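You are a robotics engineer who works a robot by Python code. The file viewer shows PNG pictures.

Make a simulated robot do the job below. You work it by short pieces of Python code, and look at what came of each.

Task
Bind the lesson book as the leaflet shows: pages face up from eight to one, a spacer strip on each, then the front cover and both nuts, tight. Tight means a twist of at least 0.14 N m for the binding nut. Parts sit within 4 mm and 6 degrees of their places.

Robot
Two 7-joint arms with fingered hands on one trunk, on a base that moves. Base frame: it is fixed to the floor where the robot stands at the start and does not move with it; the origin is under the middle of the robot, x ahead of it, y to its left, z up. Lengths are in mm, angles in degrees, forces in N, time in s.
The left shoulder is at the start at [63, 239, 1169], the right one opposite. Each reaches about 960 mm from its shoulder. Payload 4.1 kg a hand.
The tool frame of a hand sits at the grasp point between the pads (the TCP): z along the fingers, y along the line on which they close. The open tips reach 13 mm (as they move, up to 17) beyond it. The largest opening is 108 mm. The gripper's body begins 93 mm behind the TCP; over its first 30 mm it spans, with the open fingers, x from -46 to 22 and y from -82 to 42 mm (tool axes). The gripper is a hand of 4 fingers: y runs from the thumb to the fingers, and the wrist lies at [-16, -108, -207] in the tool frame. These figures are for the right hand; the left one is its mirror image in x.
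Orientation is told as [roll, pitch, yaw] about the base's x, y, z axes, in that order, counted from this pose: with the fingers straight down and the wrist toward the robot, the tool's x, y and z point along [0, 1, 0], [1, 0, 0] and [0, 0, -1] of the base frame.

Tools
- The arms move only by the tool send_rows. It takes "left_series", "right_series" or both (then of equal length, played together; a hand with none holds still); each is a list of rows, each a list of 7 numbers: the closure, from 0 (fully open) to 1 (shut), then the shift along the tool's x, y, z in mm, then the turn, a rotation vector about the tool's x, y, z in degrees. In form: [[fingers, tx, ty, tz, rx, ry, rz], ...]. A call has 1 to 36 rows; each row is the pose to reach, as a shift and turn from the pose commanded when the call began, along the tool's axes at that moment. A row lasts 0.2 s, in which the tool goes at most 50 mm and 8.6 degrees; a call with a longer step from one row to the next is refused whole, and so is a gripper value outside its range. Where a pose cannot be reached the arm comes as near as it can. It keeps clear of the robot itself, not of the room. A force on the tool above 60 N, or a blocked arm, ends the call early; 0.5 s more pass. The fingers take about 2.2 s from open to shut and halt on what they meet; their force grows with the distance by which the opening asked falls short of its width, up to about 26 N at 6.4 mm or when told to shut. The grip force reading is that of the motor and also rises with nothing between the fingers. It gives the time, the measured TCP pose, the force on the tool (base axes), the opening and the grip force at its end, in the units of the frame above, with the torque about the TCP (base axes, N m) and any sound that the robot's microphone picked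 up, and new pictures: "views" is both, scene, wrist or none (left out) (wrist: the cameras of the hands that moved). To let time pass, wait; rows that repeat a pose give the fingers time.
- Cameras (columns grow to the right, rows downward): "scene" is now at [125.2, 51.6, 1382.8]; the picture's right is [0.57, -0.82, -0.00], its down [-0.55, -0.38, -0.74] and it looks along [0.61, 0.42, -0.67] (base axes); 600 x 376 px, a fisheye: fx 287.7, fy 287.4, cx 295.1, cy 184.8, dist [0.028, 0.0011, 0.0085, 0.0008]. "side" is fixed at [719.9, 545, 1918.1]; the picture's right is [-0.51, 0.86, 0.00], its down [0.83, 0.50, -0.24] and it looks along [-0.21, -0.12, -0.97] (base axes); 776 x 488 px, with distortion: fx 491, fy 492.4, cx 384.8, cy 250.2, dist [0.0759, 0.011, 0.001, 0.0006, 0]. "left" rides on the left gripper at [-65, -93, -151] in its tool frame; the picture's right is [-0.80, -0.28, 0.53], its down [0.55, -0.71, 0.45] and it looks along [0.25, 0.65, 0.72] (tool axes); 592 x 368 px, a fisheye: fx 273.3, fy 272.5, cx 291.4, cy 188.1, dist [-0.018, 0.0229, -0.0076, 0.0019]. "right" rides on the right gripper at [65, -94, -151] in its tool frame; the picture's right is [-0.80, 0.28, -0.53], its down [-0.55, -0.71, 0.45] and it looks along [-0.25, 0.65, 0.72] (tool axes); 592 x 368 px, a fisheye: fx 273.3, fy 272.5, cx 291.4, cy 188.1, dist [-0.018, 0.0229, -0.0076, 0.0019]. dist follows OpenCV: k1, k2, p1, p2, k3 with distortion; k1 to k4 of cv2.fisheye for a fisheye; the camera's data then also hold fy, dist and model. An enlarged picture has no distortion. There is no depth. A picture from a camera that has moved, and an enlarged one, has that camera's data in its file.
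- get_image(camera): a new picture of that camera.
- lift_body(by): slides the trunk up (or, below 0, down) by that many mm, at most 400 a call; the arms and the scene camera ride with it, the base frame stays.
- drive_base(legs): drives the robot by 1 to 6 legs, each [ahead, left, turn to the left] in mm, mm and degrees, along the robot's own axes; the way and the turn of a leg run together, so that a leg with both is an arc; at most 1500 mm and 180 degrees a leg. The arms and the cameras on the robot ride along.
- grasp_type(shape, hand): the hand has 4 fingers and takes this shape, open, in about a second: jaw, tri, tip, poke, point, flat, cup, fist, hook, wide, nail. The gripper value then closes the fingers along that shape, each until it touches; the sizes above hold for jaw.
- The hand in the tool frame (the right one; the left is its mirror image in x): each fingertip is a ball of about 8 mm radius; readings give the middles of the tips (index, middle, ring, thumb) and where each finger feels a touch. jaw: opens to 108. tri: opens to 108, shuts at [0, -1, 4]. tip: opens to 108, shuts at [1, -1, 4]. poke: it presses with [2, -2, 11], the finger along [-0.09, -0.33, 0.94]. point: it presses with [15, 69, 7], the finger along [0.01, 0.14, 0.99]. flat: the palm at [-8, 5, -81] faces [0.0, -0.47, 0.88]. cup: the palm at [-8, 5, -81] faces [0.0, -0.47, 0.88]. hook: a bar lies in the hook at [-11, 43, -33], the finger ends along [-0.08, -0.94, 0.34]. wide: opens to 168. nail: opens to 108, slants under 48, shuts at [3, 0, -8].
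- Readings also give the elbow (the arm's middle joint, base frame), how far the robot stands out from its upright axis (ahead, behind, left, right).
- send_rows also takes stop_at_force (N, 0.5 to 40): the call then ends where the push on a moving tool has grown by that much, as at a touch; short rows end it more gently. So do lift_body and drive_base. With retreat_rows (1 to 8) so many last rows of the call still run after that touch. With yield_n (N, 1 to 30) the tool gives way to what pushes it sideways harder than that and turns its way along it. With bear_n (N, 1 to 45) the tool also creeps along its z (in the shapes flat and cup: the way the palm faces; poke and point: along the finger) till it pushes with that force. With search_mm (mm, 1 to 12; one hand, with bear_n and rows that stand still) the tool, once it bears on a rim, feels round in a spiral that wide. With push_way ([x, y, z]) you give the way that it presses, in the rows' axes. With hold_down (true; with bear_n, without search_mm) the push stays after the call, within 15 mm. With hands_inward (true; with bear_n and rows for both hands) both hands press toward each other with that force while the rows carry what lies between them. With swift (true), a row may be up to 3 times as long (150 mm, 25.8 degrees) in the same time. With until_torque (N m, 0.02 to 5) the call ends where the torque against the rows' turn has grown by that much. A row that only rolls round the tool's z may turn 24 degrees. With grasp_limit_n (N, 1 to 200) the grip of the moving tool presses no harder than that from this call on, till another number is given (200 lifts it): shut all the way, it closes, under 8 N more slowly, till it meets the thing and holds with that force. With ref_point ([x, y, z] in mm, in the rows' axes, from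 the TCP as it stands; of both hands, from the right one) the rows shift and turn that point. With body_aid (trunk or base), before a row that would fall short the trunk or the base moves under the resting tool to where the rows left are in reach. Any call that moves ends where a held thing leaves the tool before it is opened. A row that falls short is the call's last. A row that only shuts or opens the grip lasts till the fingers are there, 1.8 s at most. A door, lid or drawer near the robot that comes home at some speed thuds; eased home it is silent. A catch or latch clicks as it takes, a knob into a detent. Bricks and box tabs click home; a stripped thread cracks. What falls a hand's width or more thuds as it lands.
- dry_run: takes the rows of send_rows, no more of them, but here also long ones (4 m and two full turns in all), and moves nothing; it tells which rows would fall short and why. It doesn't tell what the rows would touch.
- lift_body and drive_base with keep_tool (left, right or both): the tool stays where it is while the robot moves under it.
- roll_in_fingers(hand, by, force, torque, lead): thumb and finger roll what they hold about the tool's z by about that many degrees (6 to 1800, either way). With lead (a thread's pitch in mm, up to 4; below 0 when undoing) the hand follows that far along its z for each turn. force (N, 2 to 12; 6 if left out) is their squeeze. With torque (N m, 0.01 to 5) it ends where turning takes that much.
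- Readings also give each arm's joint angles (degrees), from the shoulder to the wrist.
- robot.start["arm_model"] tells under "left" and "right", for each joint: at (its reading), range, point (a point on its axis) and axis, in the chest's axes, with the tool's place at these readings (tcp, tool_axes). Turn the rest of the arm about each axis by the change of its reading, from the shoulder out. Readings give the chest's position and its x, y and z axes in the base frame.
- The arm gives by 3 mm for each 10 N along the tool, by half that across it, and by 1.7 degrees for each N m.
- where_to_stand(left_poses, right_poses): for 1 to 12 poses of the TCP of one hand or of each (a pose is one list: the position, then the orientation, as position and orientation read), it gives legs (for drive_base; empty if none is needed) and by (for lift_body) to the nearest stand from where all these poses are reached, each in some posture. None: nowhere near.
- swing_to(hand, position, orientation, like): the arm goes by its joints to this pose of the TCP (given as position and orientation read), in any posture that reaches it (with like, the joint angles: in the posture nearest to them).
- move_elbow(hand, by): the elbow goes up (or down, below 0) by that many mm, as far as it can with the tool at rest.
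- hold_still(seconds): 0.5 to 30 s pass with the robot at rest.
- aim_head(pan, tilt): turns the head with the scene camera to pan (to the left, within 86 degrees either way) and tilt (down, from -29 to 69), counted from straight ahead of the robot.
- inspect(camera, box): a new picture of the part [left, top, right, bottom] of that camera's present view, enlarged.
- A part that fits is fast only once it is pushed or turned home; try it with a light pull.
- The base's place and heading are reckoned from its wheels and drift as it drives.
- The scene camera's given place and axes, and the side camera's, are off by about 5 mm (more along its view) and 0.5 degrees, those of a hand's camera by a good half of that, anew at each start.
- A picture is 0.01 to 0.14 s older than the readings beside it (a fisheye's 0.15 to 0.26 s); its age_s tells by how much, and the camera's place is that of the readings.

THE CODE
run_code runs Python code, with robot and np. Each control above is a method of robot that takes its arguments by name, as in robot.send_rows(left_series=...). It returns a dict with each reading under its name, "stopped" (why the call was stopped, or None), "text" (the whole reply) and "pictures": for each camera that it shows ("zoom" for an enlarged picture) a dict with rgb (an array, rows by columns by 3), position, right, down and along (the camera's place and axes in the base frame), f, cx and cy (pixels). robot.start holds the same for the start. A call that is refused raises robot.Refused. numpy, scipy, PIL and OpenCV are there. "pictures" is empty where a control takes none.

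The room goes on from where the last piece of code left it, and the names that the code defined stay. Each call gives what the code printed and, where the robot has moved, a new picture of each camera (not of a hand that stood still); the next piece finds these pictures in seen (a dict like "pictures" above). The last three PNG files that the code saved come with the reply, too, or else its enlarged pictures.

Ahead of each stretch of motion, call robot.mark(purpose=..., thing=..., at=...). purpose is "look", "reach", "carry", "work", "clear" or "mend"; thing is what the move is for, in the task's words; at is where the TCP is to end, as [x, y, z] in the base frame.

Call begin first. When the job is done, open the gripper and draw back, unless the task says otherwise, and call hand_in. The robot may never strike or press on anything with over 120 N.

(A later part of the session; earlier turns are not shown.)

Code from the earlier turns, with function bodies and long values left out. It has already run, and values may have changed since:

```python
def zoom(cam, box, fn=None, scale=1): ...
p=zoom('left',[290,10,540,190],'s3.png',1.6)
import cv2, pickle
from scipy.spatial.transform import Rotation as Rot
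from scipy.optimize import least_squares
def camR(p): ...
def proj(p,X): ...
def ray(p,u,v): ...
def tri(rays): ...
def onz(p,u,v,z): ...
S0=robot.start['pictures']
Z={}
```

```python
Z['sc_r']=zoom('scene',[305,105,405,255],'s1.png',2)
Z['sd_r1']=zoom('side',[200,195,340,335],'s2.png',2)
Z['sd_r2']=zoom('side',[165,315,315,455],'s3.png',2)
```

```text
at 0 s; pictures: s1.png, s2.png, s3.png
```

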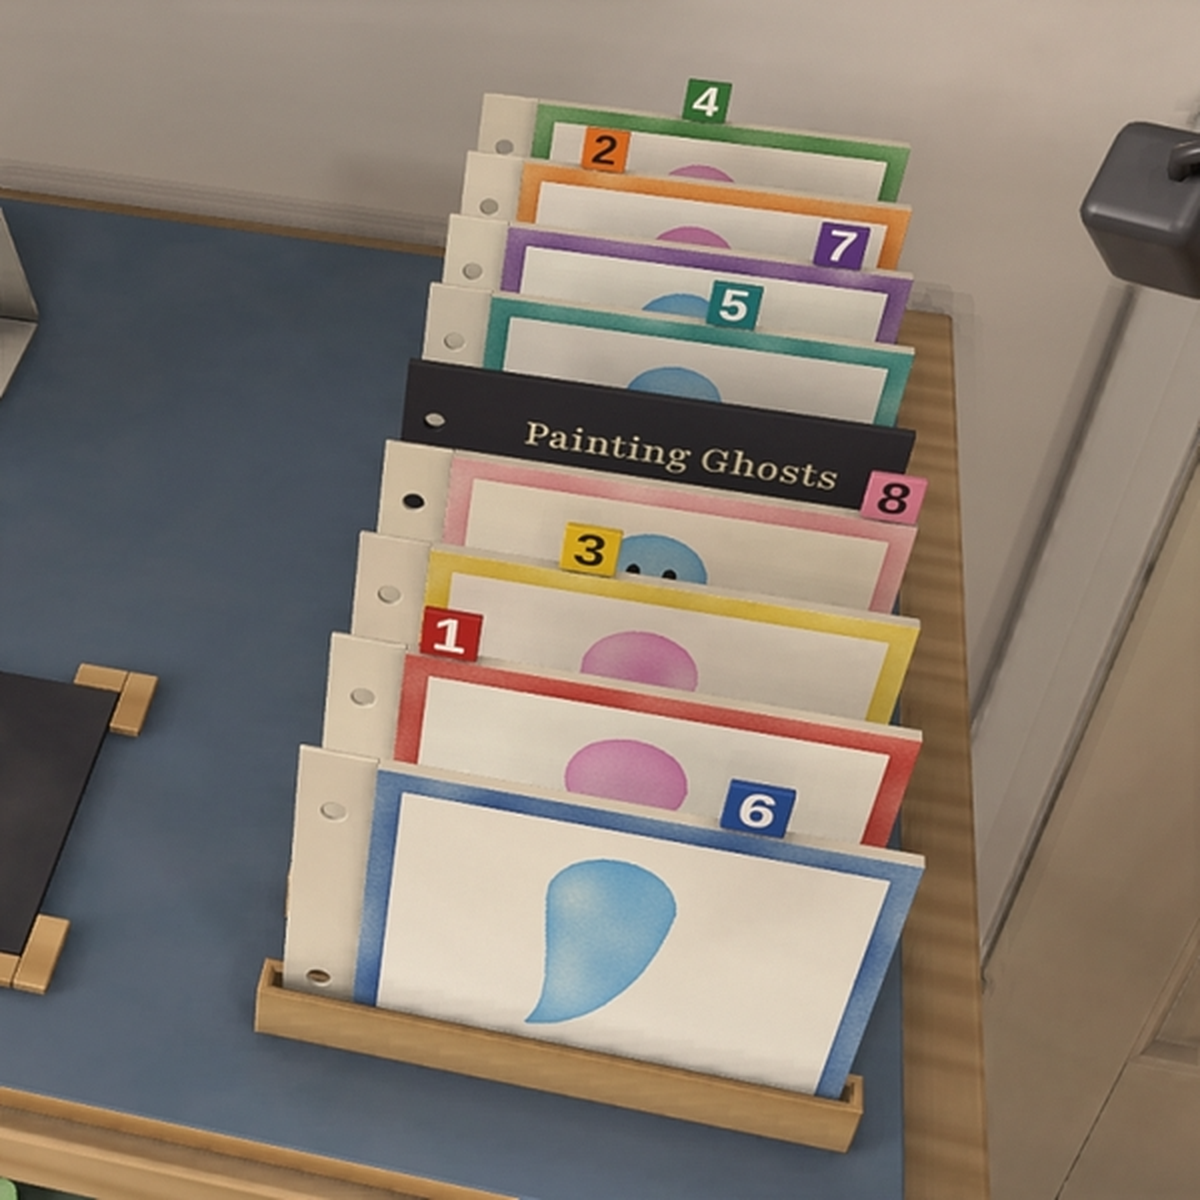

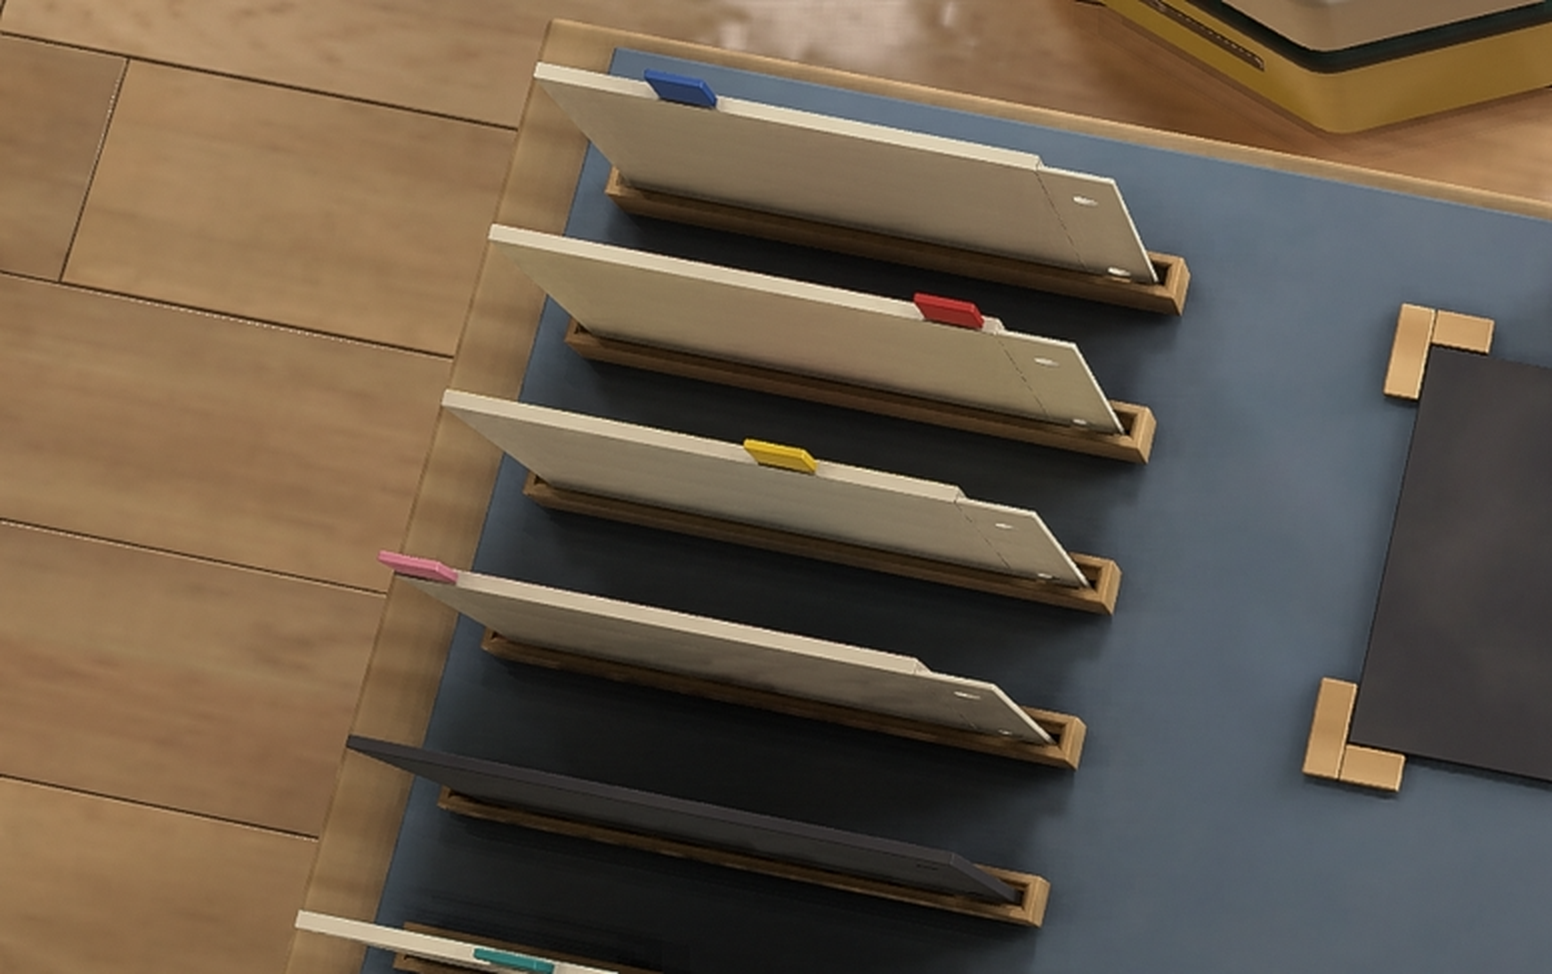

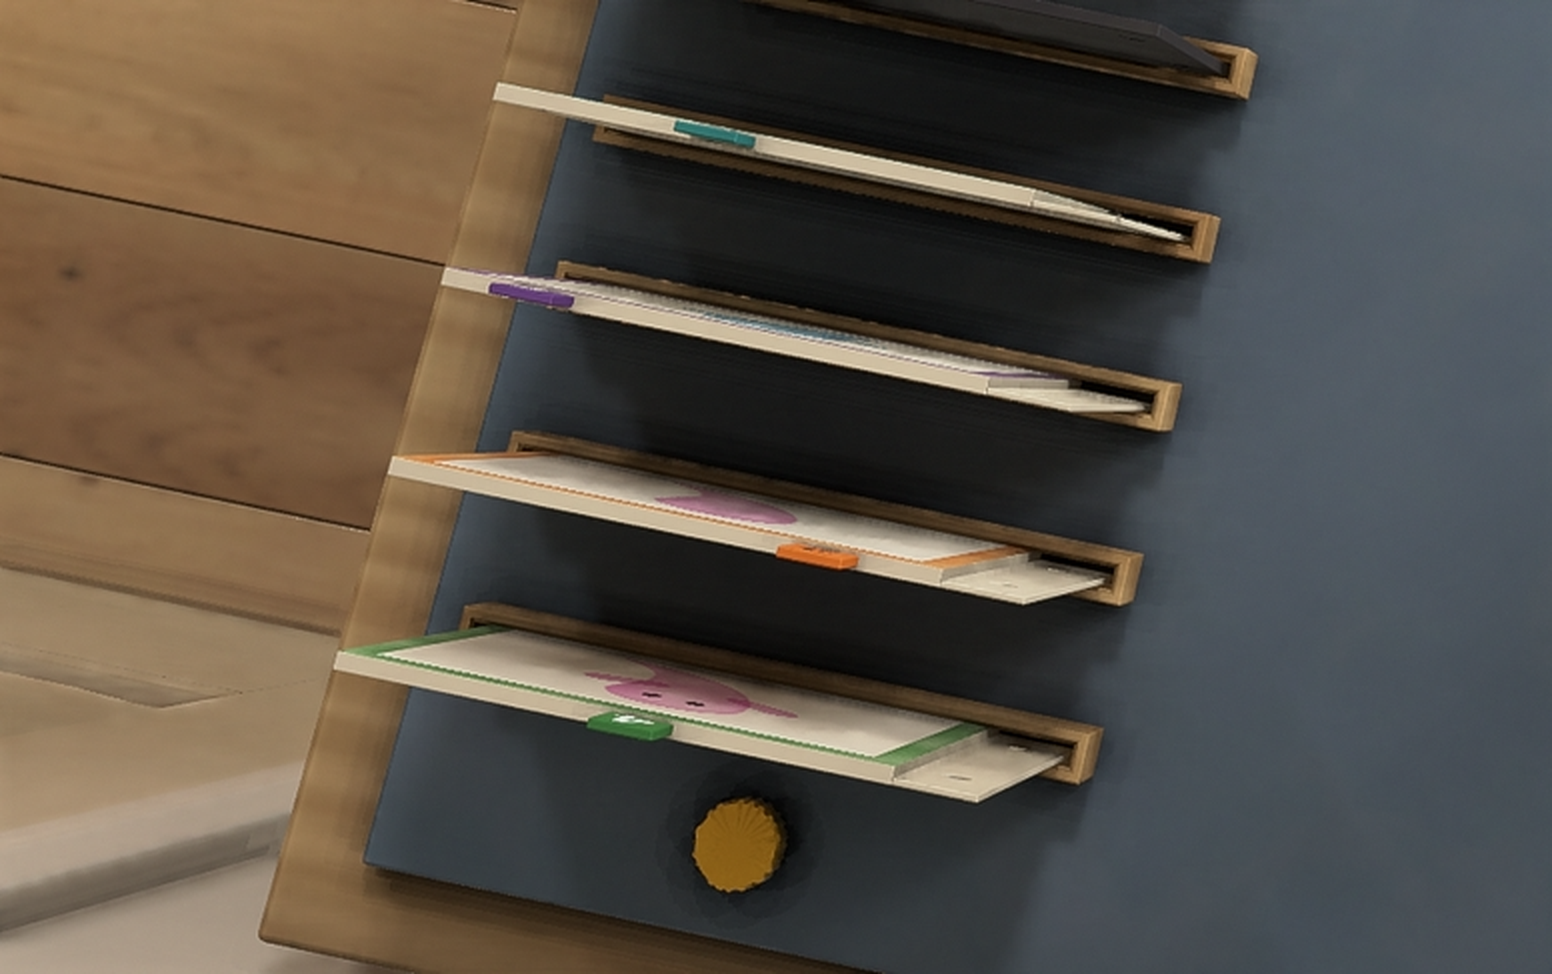

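```python
Z['r_r1']=zoom('right',[22,60,210,255],'s1.png',2)
Z['r_r2']=zoom('right',[95,0,235,115],'s2.png',2)
Z['l_r']=zoom('left',[295,20,520,185],'s3.png',2)
```

```text
at 0 s; pictures: s1.png, s2.png, s3.png
```

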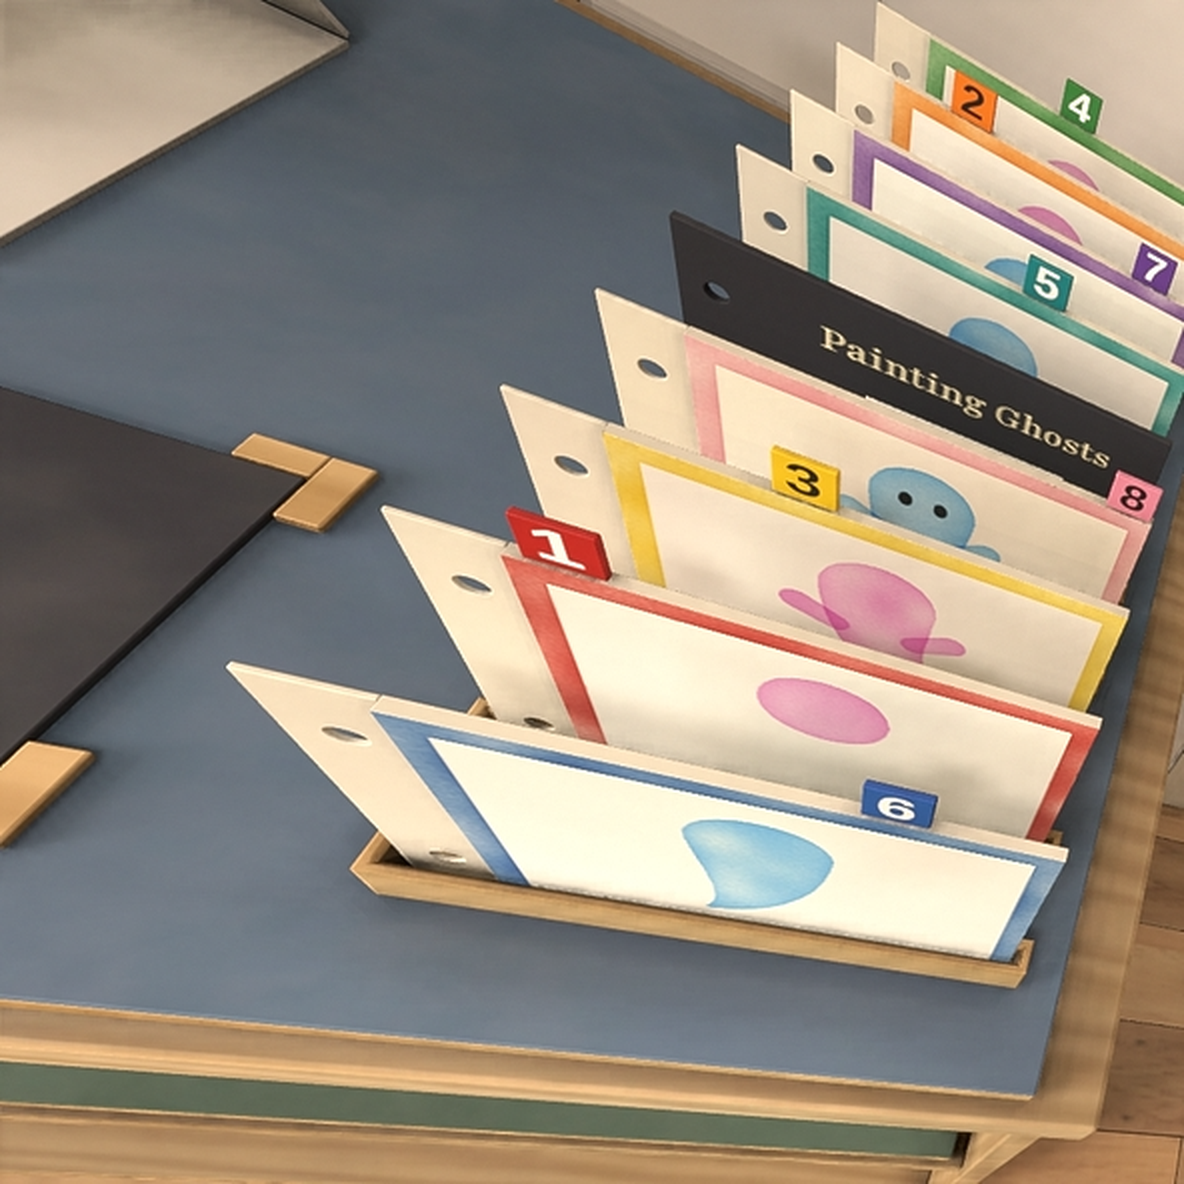

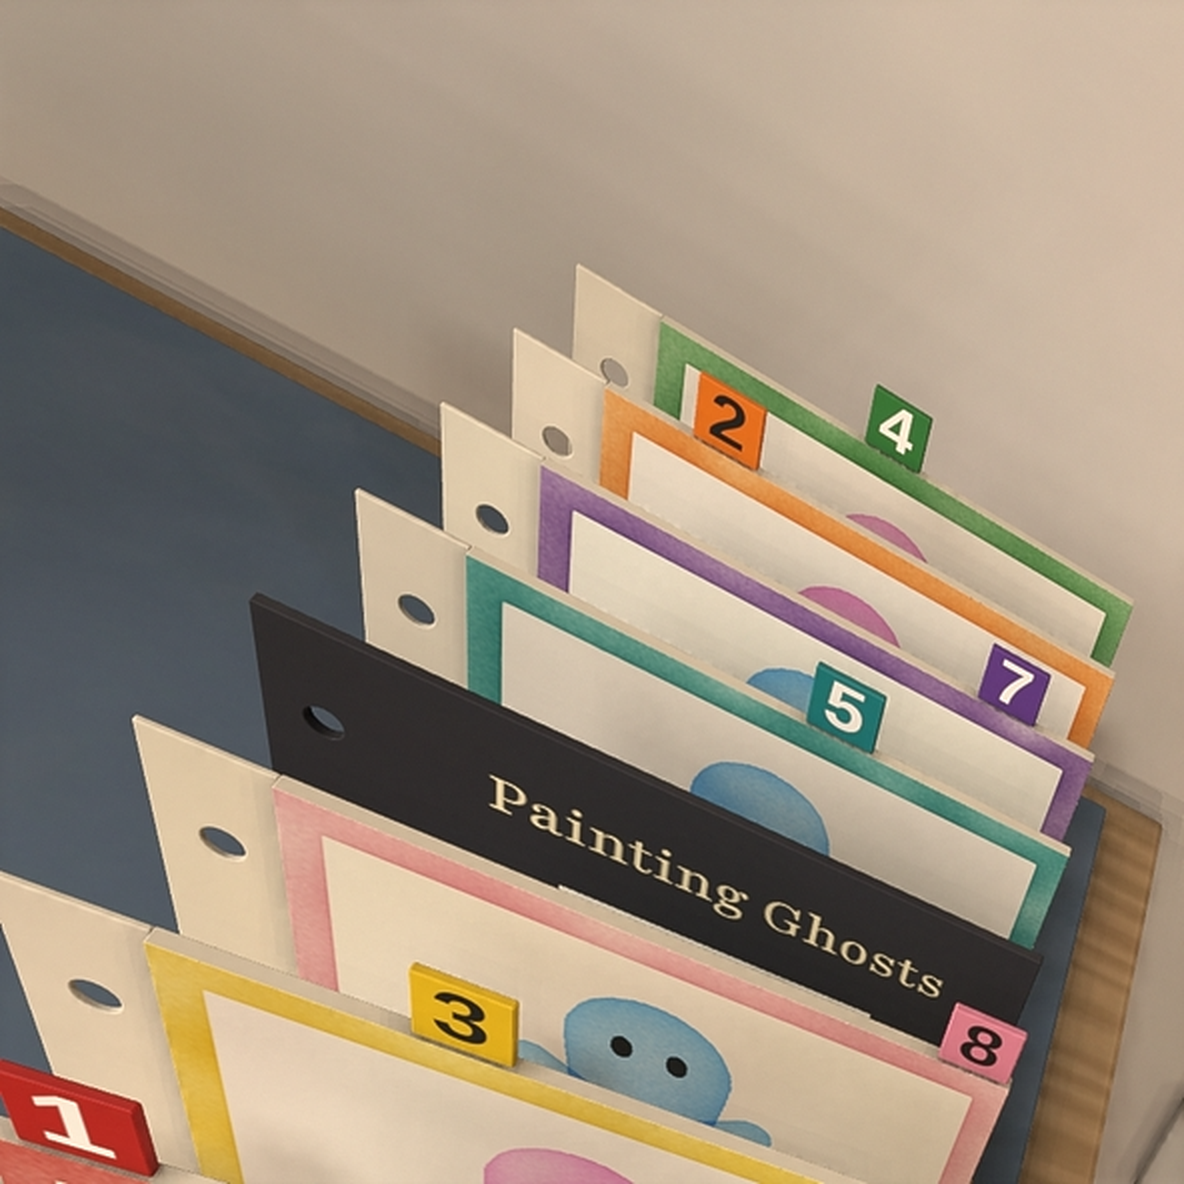

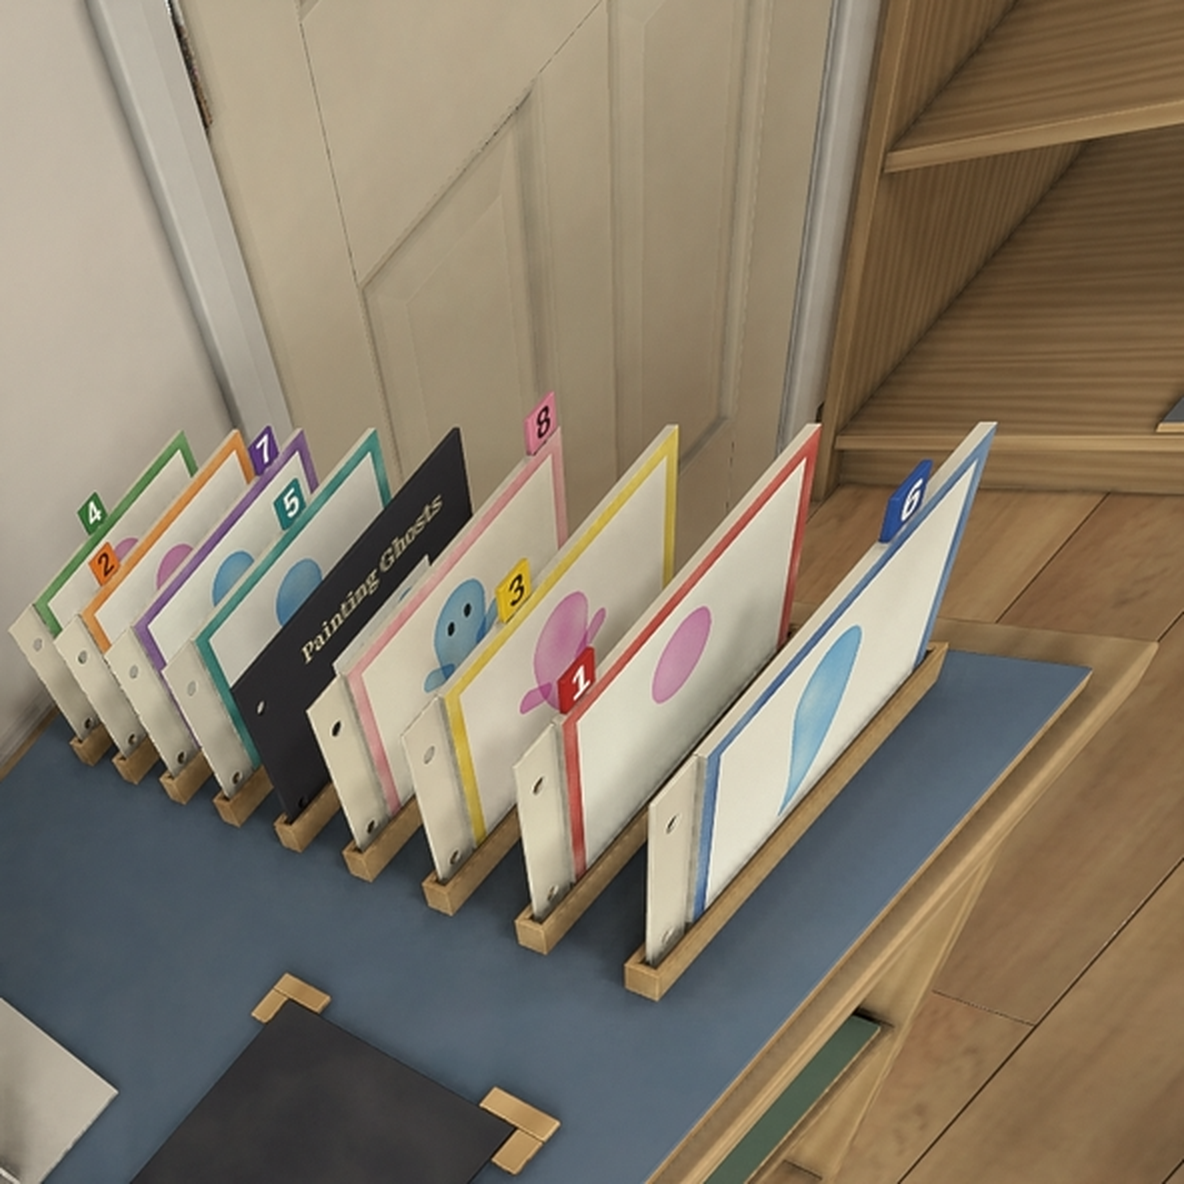

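```python
obs=[]  # name, zoomkey, cam, u,v
def add(zk,cam,s,d):
    for n,(x,y) in d.items(): obs.append((n,zk,cam,(x+.5)/s-.5,(y+.5)/s-.5))
add('sc_jig','scene',1.6,dict(jNL=(48,599),jNR=(773,750),jFR=(919,345),cNL=(110,573),cNR=(742,702),cFR=(868,364),pN=(168,380),pF=(286,197),nut1=(500,709),bN=(200,514),bF=(311,330)))
add('sd_jig','side',1.6,dict(jNL=(987,224),jNR=(326,101),jFR=(220,600),jFL=(903,731),cNL=(938,254),cNR=(357,147),cFR=(271,569),cFL=(868,681),pN=(896,298),pF=(850,561),nut1=(555,96),bN=(878,334),bF=(834,586)))
add('l_jig','left',1.6,dict(jNL=(351,809),jNR=(814,276),jFR=(392,44),jFL=(30,463),cNL=(344,744),cNR=(743,284),cFR=(395,84),pN=(249,609),pF=(81,437),nut1=(695,474),bN=(310,642),bF=(146,479)))
order=['6','1','3','8','C','5','7','2','4']
def ser(pre,l): return {pre+k:v for k,v in zip(order,l) if v is not None}
add('sc_r','scene',2,ser('TL',[(300,746),(331,633),(360,533),(386,440),(410,361),(430,283),(450,214),(467,152),(484,94)]))
add('sc_r','scene',2,ser('H',[(333,811),(362,697),(389,594),(413,501),(434,420),(453,340),(472,270),(488,206),(504,147)]))
add('sc_r','scene',2,ser('TR',[(924,867),(922,741),(920,629),(917,529),(915,436),(914,353),(913,278),(911,210),(910,148)]))
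add('sc_r','scene',2,dict(jFR=(158,677),L6=(318,976)))
add('sd_r1','side',2,ser('TL',[(1114,180),(1075,343),(1034,511),(994,682),(957,851),None,None,None,None]))
add('sd_r1','side',2,ser('TR',[(538,63),(492,225),(446,391),None,(351,736),(299,911),None,None,None]))
add('sd_r2','side',2,ser('TL',[None]*6+[(1072,412),(1025,602),(979,800)]))
add('sd_r2','side',2,ser('TR',[None]*5+[(497,83),(445,268),(393,456),(339,651)]))
add('r_r1','right',2,ser('TL',[(227,665),(381,508),(500,387),(595,290),(670,214),(736,146),(790,91),(836,43),(877,2)]))
add('r_r1','right',2,ser('H',[(345,734),(471,584),(571,465),(652,368),(717,290),(775,220),(823,163),(864,113),(901,70)]))
add('r_r1','right',2,ser('TR',[(1066,861),(1101,728),(1128,617),None,(1170,445),None,None,None,None]))
add('r_r1','right',2,dict(jFR=(377,471),cFR=(305,476),L6=(448,857)))
add('r_r2','right',2,ser('TR',[None]*3+[(1008,1088),(1041,962),(1069,854),(1092,760),(1113,677),(1132,604)]))
add('l_r','left',2,ser('TL',[(650,804),(515,768),(402,736),(308,709),(232,689),(166,667),None,None,(10,629)]))
add('l_r','left',2,ser('H',[(672,824),(539,786),(430,755),(336,728),(262,708),(193,688),(134,672),(83,658),(38,645)]))
add('l_r','left',2,ser('TR',[(997,423),(821,424),(678,426),None,(460,428),(377,430),(304,431),(240,431),(185,432)]))
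add('l_r','left',2,dict(L6=(667,937)))
cams=['scene','side','left','right']
def corr(p,c):
    q=dict(p); dR=Rot.from_rotvec(np.radians(c[3:6])).as_matrix(); R=dR@camR(p)
    q['position']=p['position']+c[:3]; q['right'],q['down'],q['along']=R.T; return q
def BA(obs,extra=None):
    names=sorted({o[0] for o in obs}); 
    X0=np.array([tri([ray(Z[o[1]],o[3],o[4]) for o in obs if o[0]==n])[0] for n in names])
    def res(x):
        C={c:x[6*i:6*i+6] for i,c in enumerate(cams)}; X=dict(zip(names,x[24:].reshape(-1,3)))
        r=[]
        cz={}
        for n,zk,cam,u,v in obs:
            if zk not in cz: cz[zk]=corr(Z[zk],C[cam])
            p=cz[zk]; e=proj(p,X[n])[0]-[u,v]
            r+=list(e/0.7)
        for c in cams:
            s=(3,0.3) if c in('scene','side') else (1.7,0.17)
            r+=list(C[c][:3]/s[0])+list(C[c][3:]/s[1])
        if extra: r+=extra(X)
        return np.array(r)
    s=least_squares(res,np.r_[np.zeros(24),X0.ravel()],loss='soft_l1')
    return {c:s.x[6*i:6*i+6] for i,c in enumerate(cams)},dict(zip(names,s.x[24:].reshape(-1,3))),s
def extra(X):
    r=[(X[a][2]-X['jNL'][2])/0.15 for a in('jNR','jFR','jFL')]+[(X[a][2]-X['cNL'][2])/0.15 for a in('cNR','cFR','cFL')]
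    r+=[(X['TL'+k][2]-X['TL6'][2])/0.3 for k in order[1:]]+[(X['TR'+k][2]-X['TL6'][2])/0.3 for k in order]
    return r
C,X,s=BA(obs,extra)
print(C); print(np.sqrt(np.mean(s.fun[:2*len(obs)]**2))*.7)
for n in X: print(n,X[n])
```

```text
{'scene': array([1.58, 0.08, 3.9 , 0.03, 0.07, 0.02]), 'side': array([ 1.98, -0.52, -0.62, -0.13,  0.03,  0.21]), 'left': array([ 0.31,  0.61, -3.64,  0.04, -0.04, -0.04]), 'right': array([-1.95, -0.44,  1.18,  0.11, -0.29,  0.06])}
0.4295682528516942
H1 [581.71 273.01 906.54]
H2 [875.51 380.23 906.16]
H3 [630.48 290.57 906.7 ]
H4 [924.84 397.91 905.95]
H5 [777.16 344.15 906.78]
H6 [532.94 255.34 906.55]
H7 [826.66 362.2  906.28]
H8 [679.89 308.64 906.52]
HC [726.97 325.75 906.46]
L6 [532.93 255.11 826.17]
TL1 [577.81 283.83 931.35]
TL2 [871.53 390.94 931.07]
TL3 [626.51 301.36 931.36]
TL4 [920.31 408.6  931.11]
TL5 [772.39 354.3  931.44]
TL6 [529.31 266.24 931.32]
TL7 [823.33 373.67 930.93]
TL8 [675.22 319.04 931.53]
TLC [721.91 335.97 931.49]
TR1 [636.77 113.94 931.29]
TR2 [929.19 220.9  931.44]
TR3 [685.63 131.9  931.25]
TR4 [977.99 238.65 931.32]
TR5 [831.97 185.24 931.44]
TR6 [587.72  96.32 931.32]
TR7 [880.84 203.1  931.38]
TR8 [733.81 149.82 931.31]
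TRC [783.44 167.92 931.24]
bF [541.89 550.24 803.89]
bN [466.63 522.92 803.64]
cFL [561.88 573.27 804.75]
cFR [626.24 400.05 804.77]
cNL [435.37 526.75 804.75]
cNR [499.1  353.21 804.71]
jFL [569.75 589.73 804.4 ]
jFR [642.22 392.05 804.42]
jNL [419.01 534.28 804.37]
jNR [491.17 336.92 804.32]
nut1 [454.94 398.94 814.11]
pF [541.74 550.2  857.17]
pN [466.69 523.08 856.99]
at 0 s; pictures: none, as the robot has not moved
```

```python
Z['sd_l']=zoom('side',[360,315,660,480],'s1.png',2)
Z['sc_l']=zoom('scene',[130,70,300,185],'s2.png',2)
Z['sd_s']=zoom('side',[455,245,625,355],'s3.png',2)
```

```text
at 0 s; pictures: s1.png, s2.png, s3.png
```

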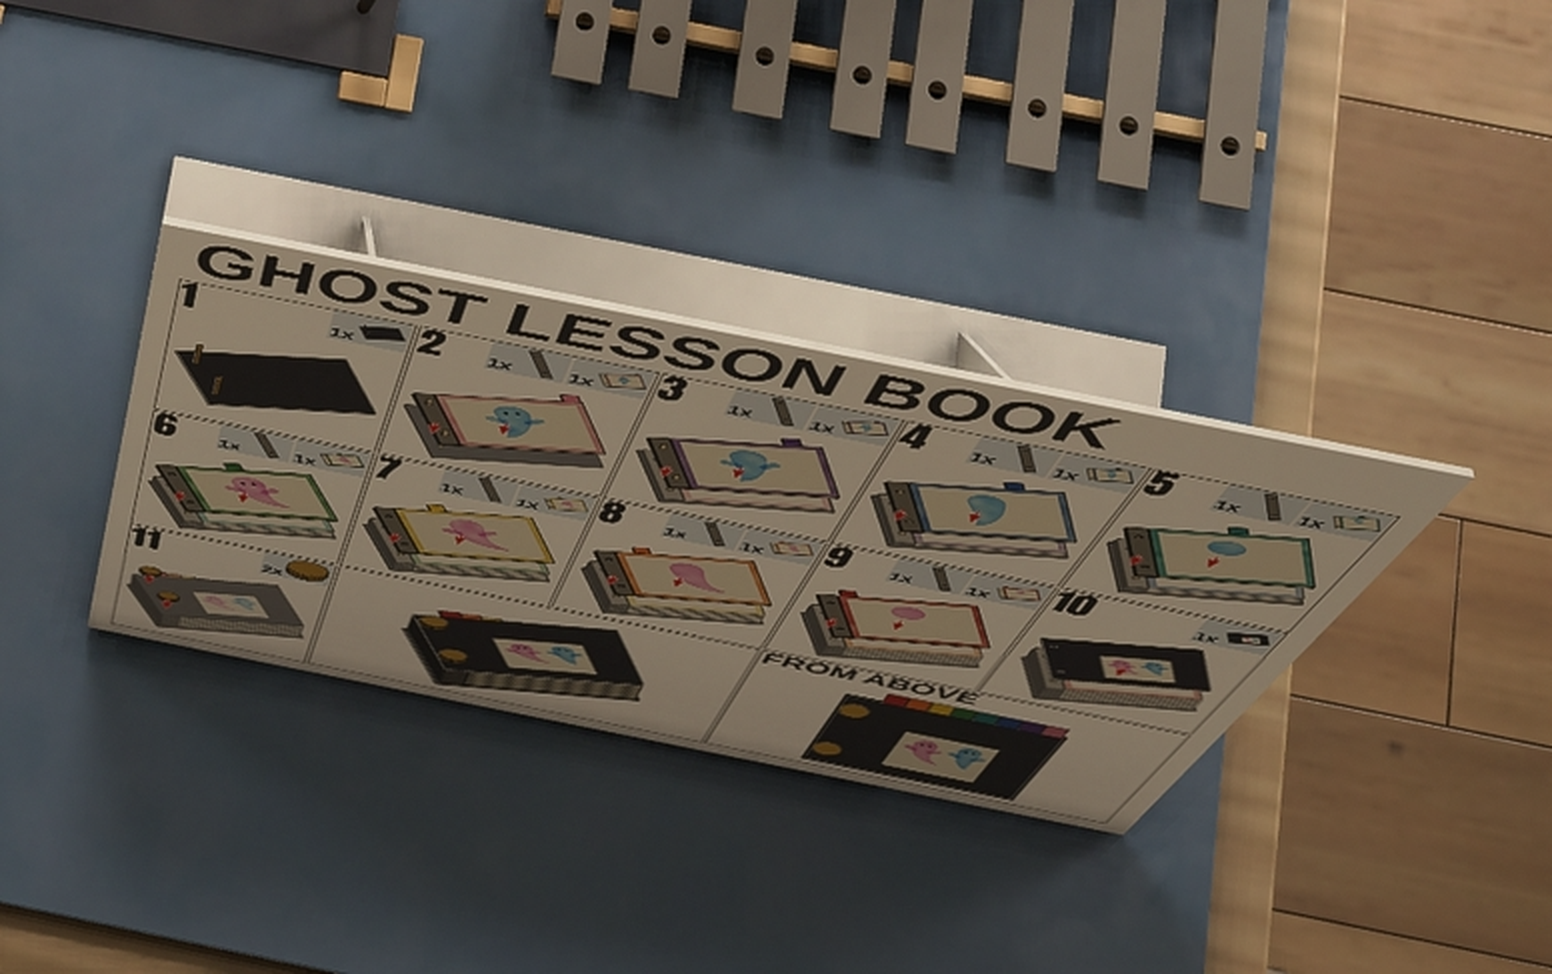

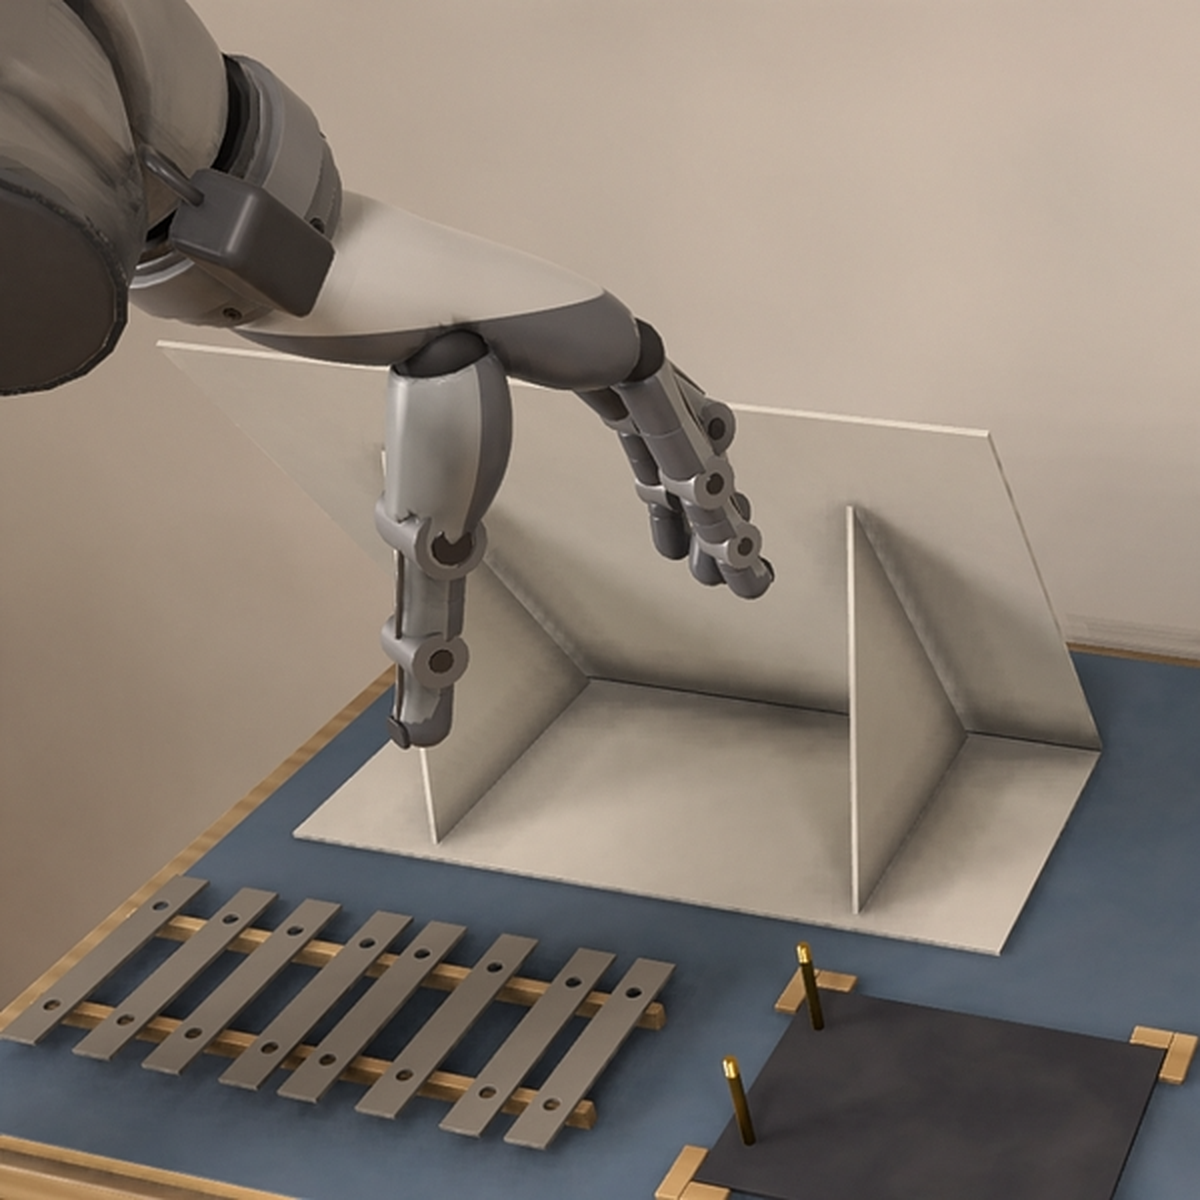

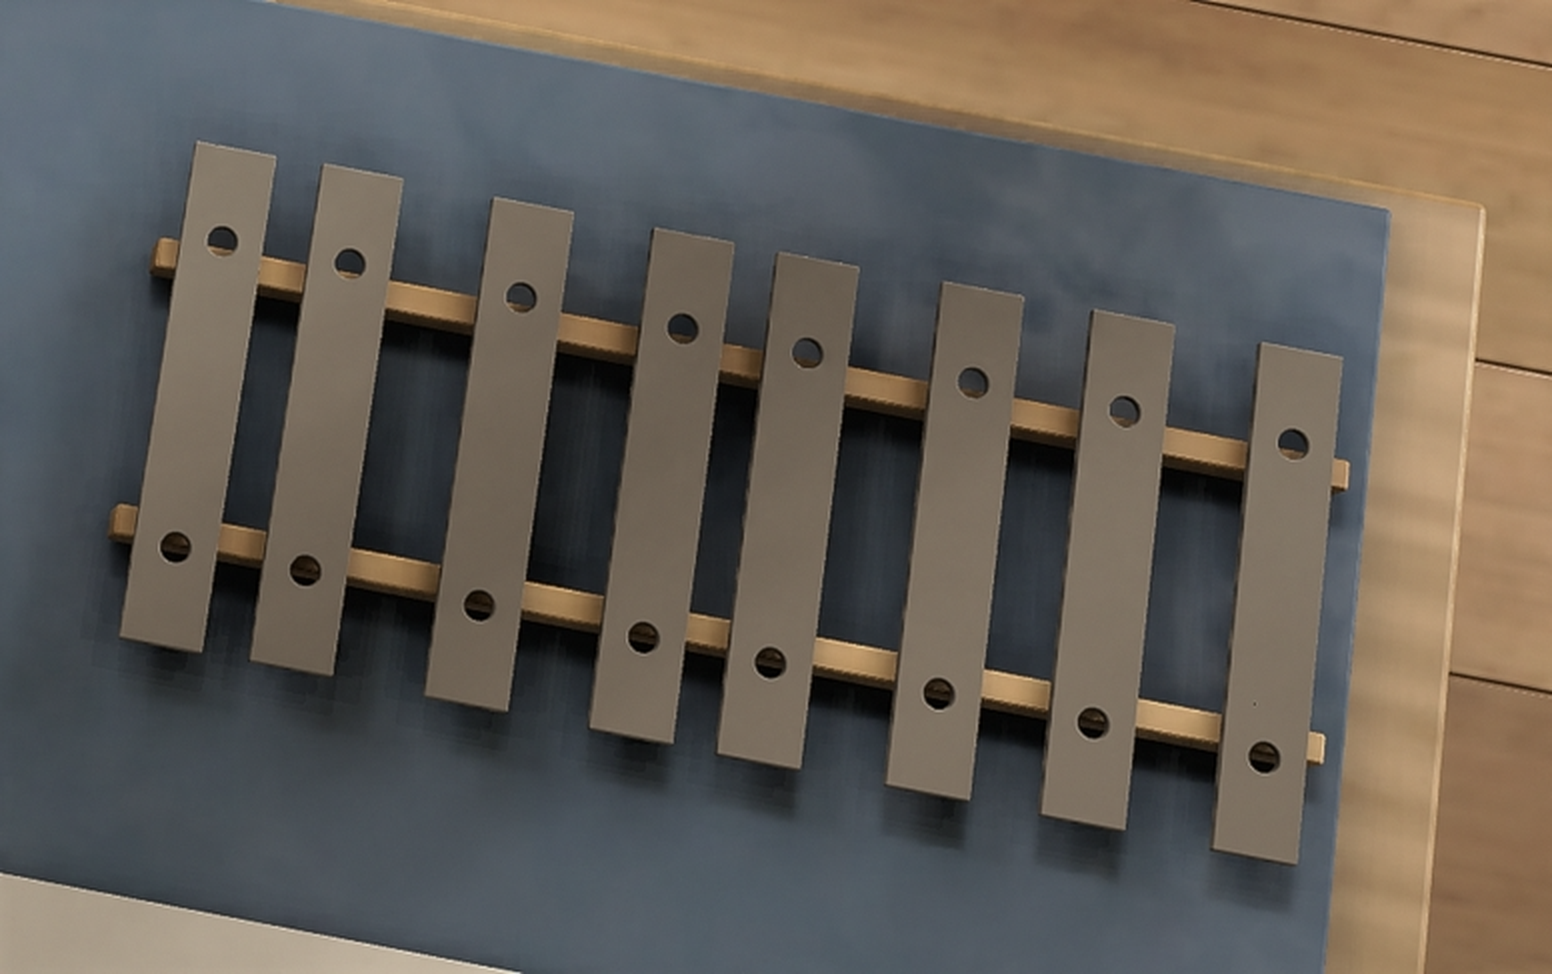

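```python
add('sd_l','side',2,dict(lbR=(175,157),lbL=(1166,348),ltR=(164,219),ltL=(1473,470),lfR=(90,627)))
add('sc_l','scene',2,dict(lbR=(1000,951),lbL=(293,834),ltR=(989,432),ltL=(157,342),lfR=(1102,748)))
sdN=[(222,241),(349,263),(520,297),(682,328),(807,353),(973,382),(1124,411),(1293,444)]
sdF=[(175,547),(305,570),(479,605),(643,637),(770,662),(939,693),(1093,723),(1264,757)]
scN=[(551,1105),(487,1093),(404,1075),(327,1060),(269,1048),(193,1033),(125,1020),(52,1005)]
scF=[(633,993),(573,983),(494,968),(421,954),(367,943),(295,931),(231,919),(160,906)]
for i in range(8):
    add('sd_s','side',2,{f'sN{i}':sdN[i],f'sF{i}':sdF[i]}); add('sc_l','scene',2,{f'sN{i}':scN[i],f'sF{i}':scF[i]})
def extra2(X): return extra(X)+[(X[f's{e}{i}'][2]-X['sN0'][2])/0.2 for e in 'NF' for i in range(8)]
C,X,s=BA(obs,extra2)
print(C)
O=np.r_[(X['pN'][:2]+X['bN'][:2])/2,0]
d=(X['cFL']-X['cNL'])+(X['cFR']-X['cNR']); e=(X['cNL']-X['cNR'])+(X['cFL']-X['cFR'])
print(np.degrees(np.arctan2(d[1],d[0])),np.degrees(np.arctan2(e[1],e[0]))-90)
YAW=20.1
def Rz(d): return Rot.from_euler('z',d,degrees=True).as_matrix()
RT=Rz(YAW)
def toT(P): return (np.array(P)-O)@RT
def frT(P): return np.array(P,float)@RT.T+O
for n in X: print(n,toT(X[n]))
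def zp(zk,cam,s,x,y,z): return toT(onz(corr(Z[zk],C[cam]),(x+.5)/s-.5,(y+.5)/s-.5,z))
print('nut2',zp('sd_r2','side',2,737,845,814), 'tblFR',zp('sd_r2','side',2,260,938,800),'tblNR',zp('sd_r1','side',2,553,20,800),'tblNL',zp('sd_s','side',2,1485,207,800))
print([zp('sd_s','side',2,*q,X['sN0'][2]) for q in[(197,142),(276,156),(203,652),(121,636),(207,241),(237,241)]])
print('robot',toT([0,0,0]))
```

```text
{'scene': array([1.58, 0.14, 3.76, 0.04, 0.07, 0.02]), 'side': array([ 2.18, -0.93, -0.48, -0.11,  0.04,  0.21]), 'left': array([ 0.27,  0.65, -3.66,  0.05, -0.04, -0.04]), 'right': array([-1.96, -0.38,  1.13,  0.12, -0.29,  0.07])}
20.21846318627425 20.27934983757035
H1 [  22.16 -274.3   906.51]
H2 [ 334.92 -274.56  906.13]
H3 [  74.   -274.57  906.67]
H4 [ 387.33 -274.91  905.93]
H5 [ 230.16 -274.65  906.75]
H6 [ -29.71 -274.14  906.52]
H7 [ 282.85 -274.71  906.25]
H8 [ 126.61 -274.57  906.49]
HC [ 176.7  -274.69  906.43]
L6 [ -29.8  -274.35  826.14]
TL1 [  22.21 -262.82  931.32]
TL2 [ 334.86 -263.16  931.04]
TL3 [  73.97 -263.08  931.33]
TL4 [ 386.74 -263.33  931.08]
TL5 [ 229.16 -263.48  931.41]
TL6 [ -29.39 -262.67  931.29]
TL7 [ 283.66 -262.81  930.91]
TL8 [ 125.79 -263.22  931.51]
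TLC [ 175.45 -263.35  931.46]
TR1 [  19.21 -442.61  931.25]
TR2 [ 330.58 -442.64  931.41]
TR3 [  71.27 -442.53  931.22]
TR4 [ 382.5  -442.74  931.29]
TR5 [ 227.03 -442.73  931.4 ]
TR6 [ -32.91 -442.3   931.28]
TR7 [ 279.06 -442.75  931.35]
TR8 [ 122.65 -442.25  931.28]
TRC [ 175.5  -442.32  931.21]
bF [ 80.01  -0.26 803.89]
bN [ -0.05  -0.06 803.64]
cFL [106.69  14.55 804.75]
cFR [ 107.63 -170.3   804.77]
cNL [-28.09  14.27 804.75]
cNR [ -27.87 -170.58  804.71]
jFL [119.73  27.29 804.39]
jFR [ 119.88 -183.29  804.42]
jNL [-40.87  26.95 804.37]
jNR [ -40.92 -183.17  804.31]
lbL [156.9  352.49 801.62]
lbR [157.62 -68.01 803.69]
lfR [349.74 -67.04 804.37]
ltL [ 197.24  351.81 1065.03]
ltR [ 198.75  -67.8  1065.81]
nut1 [ -53.64 -112.48  814.11]
pF [ 79.85  -0.26 857.16]
pN [  0.05   0.06 856.99]
sF0 [ 69.64  92.47 814.71]
sF1 [ 69.2  125.38 814.7 ]
sF2 [ 69.65 169.52 814.69]
sF3 [ 69.86 210.94 814.7 ]
sF4 [ 70.16 242.81 814.72]
sF5 [ 69.86 285.09 814.7 ]
sF6 [ 70.05 323.55 814.7 ]
sF7 [ 70.32 366.24 814.69]
sN0 [-10.38  92.68 814.7 ]
sN1 [-10.83 125.43 814.7 ]
sN2 [-10.25 169.51 814.72]
sN3 [-10.1  211.05 814.7 ]
sN4 [ -9.69 243.05 814.7 ]
sN5 [-10.11 285.24 814.71]
sN6 [ -9.99 323.64 814.69]
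sN7 [ -9.59 366.38 814.69]
nut2 [ 429.52 -354.32  814.  ] tblFR [ 484.58 -492.22  800.  ] tblNR [ -86.13 -491.08  800.  ] tblNL [-84.59 415.78 800.  ]
[array([-34.87,  82.55, 814.7 ]), array([-35.04, 103.05, 814.7 ]), array([ 94.4 , 103.19, 814.7 ]), array([ 94.33,  82.43, 814.7 ]), array([ -9.62,  88.87, 814.7 ]), array([-11.07,  96.41, 814.7 ])]
robot [-617.96 -330.88    0.  ]
at 0 s; pictures: none, as the robot has not moved
```

```python
AM=robot.start['arm_model']
def rv(w,t):
    K=np.array([[0,-w[2],w[1]],[w[2],0,-w[0]],[-w[1],w[0],0]]); return np.eye(3)+np.sin(t)*K+(1-np.cos(t))*K@K
MOD={}
for h in AM:
    m=AM[h]; ax=np.array(m['axis']); ax/=np.linalg.norm(ax,axis=1)[:,None]
    U,S,Vt=np.linalg.svd(np.array(m['tool_axes']).T)
    MOD[h]=dict(at=np.array(m['at']),rng=np.array(m['range']),pt=np.array(m['point']),ax=ax,tcp=np.array(m['tcp']),R=U@Vt)
def fk(h,q,full=False):
    m=MOD[h]; R=np.eye(3); t=np.zeros(3); P=[];A=[]
    for i in range(7):
        P.append(R@m['pt'][i]+t); A.append(R@m['ax'][i])
        Ri=rv(m['ax'][i],np.radians(q[i]-m['at'][i])); t=t+R@(m['pt'][i]-Ri@m['pt'][i]); R=R@Ri
    p=R@m['tcp']+t; Rt=R@m['R']
    return (p,Rt,np.array(P),np.array(A)) if full else (p,Rt)
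def ik(h,p,R,q0,iters=60,center=0.3):
    m=MOD[h]; q=np.array(q0,float); lo,hi=m['rng'].T; mid=(lo+hi)/2; half=(hi-lo)/2
    for it in range(iters):
        pc,Rc,P,A=fk(h,q,True)
        e=np.r_[p-pc,200*Rot.from_matrix(R@Rc.T).as_rotvec()]
        J=np.r_[np.cross(A,pc-P).T,200*A.T]
        Ji=J.T@np.linalg.inv(J@J.T+25*np.eye(6))
        g=-((q-mid)/half)**5*center*(it<iters-8)
        dq=Ji@e+(np.eye(7)-Ji@J)@g
        n=np.abs(dq).max(); dq*=min(1,0.3/max(n,1e-9))
        q=np.clip(q+np.degrees(dq),lo,hi)
    pc,Rc=fk(h,q); err=np.linalg.norm(p-pc)+np.degrees(np.linalg.norm(Rot.from_matrix(R@Rc.T).as_rotvec()))*3
    return q,err,np.minimum(q-lo,hi-q)
R0=np.array([[0,1,0],[1,0,0],[0,0,-1.]]).T
def ori2R(o): return Rot.from_euler('xyz',o,degrees=True).as_matrix()@R0
def R2ori(R): return Rot.from_matrix(R@R0.T).as_euler('xyz',degrees=True)
def Rx(d): return Rot.from_euler('x',d,degrees=True).as_matrix()
def Ry(d): return Rot.from_euler('y',d,degrees=True).as_matrix()
# table-frame tool poses
def pickR(psi): return Rx(psi)@R0      # fingers down and to the left
print(pickR(18))
def placeR(psi,roll=10,pitch=0): return Rx(-roll)@Ry(90-pitch)@pickR(psi)
print(placeR(18))
for h in('left','right'):
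    p,R,P,A=fk(h,MOD[h]['at'],True); print(h,[np.linalg.norm(P[3]-P[1]),np.linalg.norm(P[5]-P[3])],(P-p)@R, A@R)
def toChest(st,p,R):
    Rb=Rz(st[2]); return Rb.T@(np.array(p)-[st[0],st[1],1168+st[3]]),Rb.T@R
```

```text
[[ 0.    1.    0.  ]
 [ 0.95  0.    0.31]
 [ 0.31  0.   -0.95]]
[[ 0.31  0.   -0.95]
 [ 0.94 -0.17  0.3 ]
 [-0.17 -0.98 -0.05]]
left [np.float64(384.25019193228775), np.float64(343.98178730857245)] [[-320.57 -352.85  -66.16]
 [-247.37 -359.98  -67.31]
 [-134.21 -375.58  -54.79]
 [ 135.15 -384.96  -40.84]
 [  97.52 -294.99  -92.29]
 [  16.19 -108.19 -206.89]
 [  16.19  -75.11 -163.03]] [[-0.96 -0.    0.29]
 [ 0.1   0.94  0.31]
 [-0.98  0.14 -0.11]
 [-0.03  0.49  0.87]
 [ 0.6  -0.69  0.41]
 [-0.8  -0.48  0.36]
 [ 0.   -0.6  -0.8 ]]
right [np.float64(384.19714991134435), np.float64(332.45814774193764)] [[-179.94 -488.4  -119.51]
 [-246.69 -466.7  -141.67]
 [-286.05 -360.5  -161.02]
 [-348.54 -102.74 -210.74]
 [-245.41  -66.95 -226.39]
 [ -16.15 -108.23 -207.01]
 [ -16.17  -75.15 -163.04]] [[-0.96  0.   -0.3 ]
 [-0.3   0.06  0.95]
 [-0.34  0.92 -0.17]
 [-0.08 -0.21 -0.98]
 [ 1.    0.05 -0.09]
 [ 0.09 -0.8   0.6 ]
 [-0.    0.6   0.8 ]]
at 0 s; pictures: none, as the robot has not moved
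```

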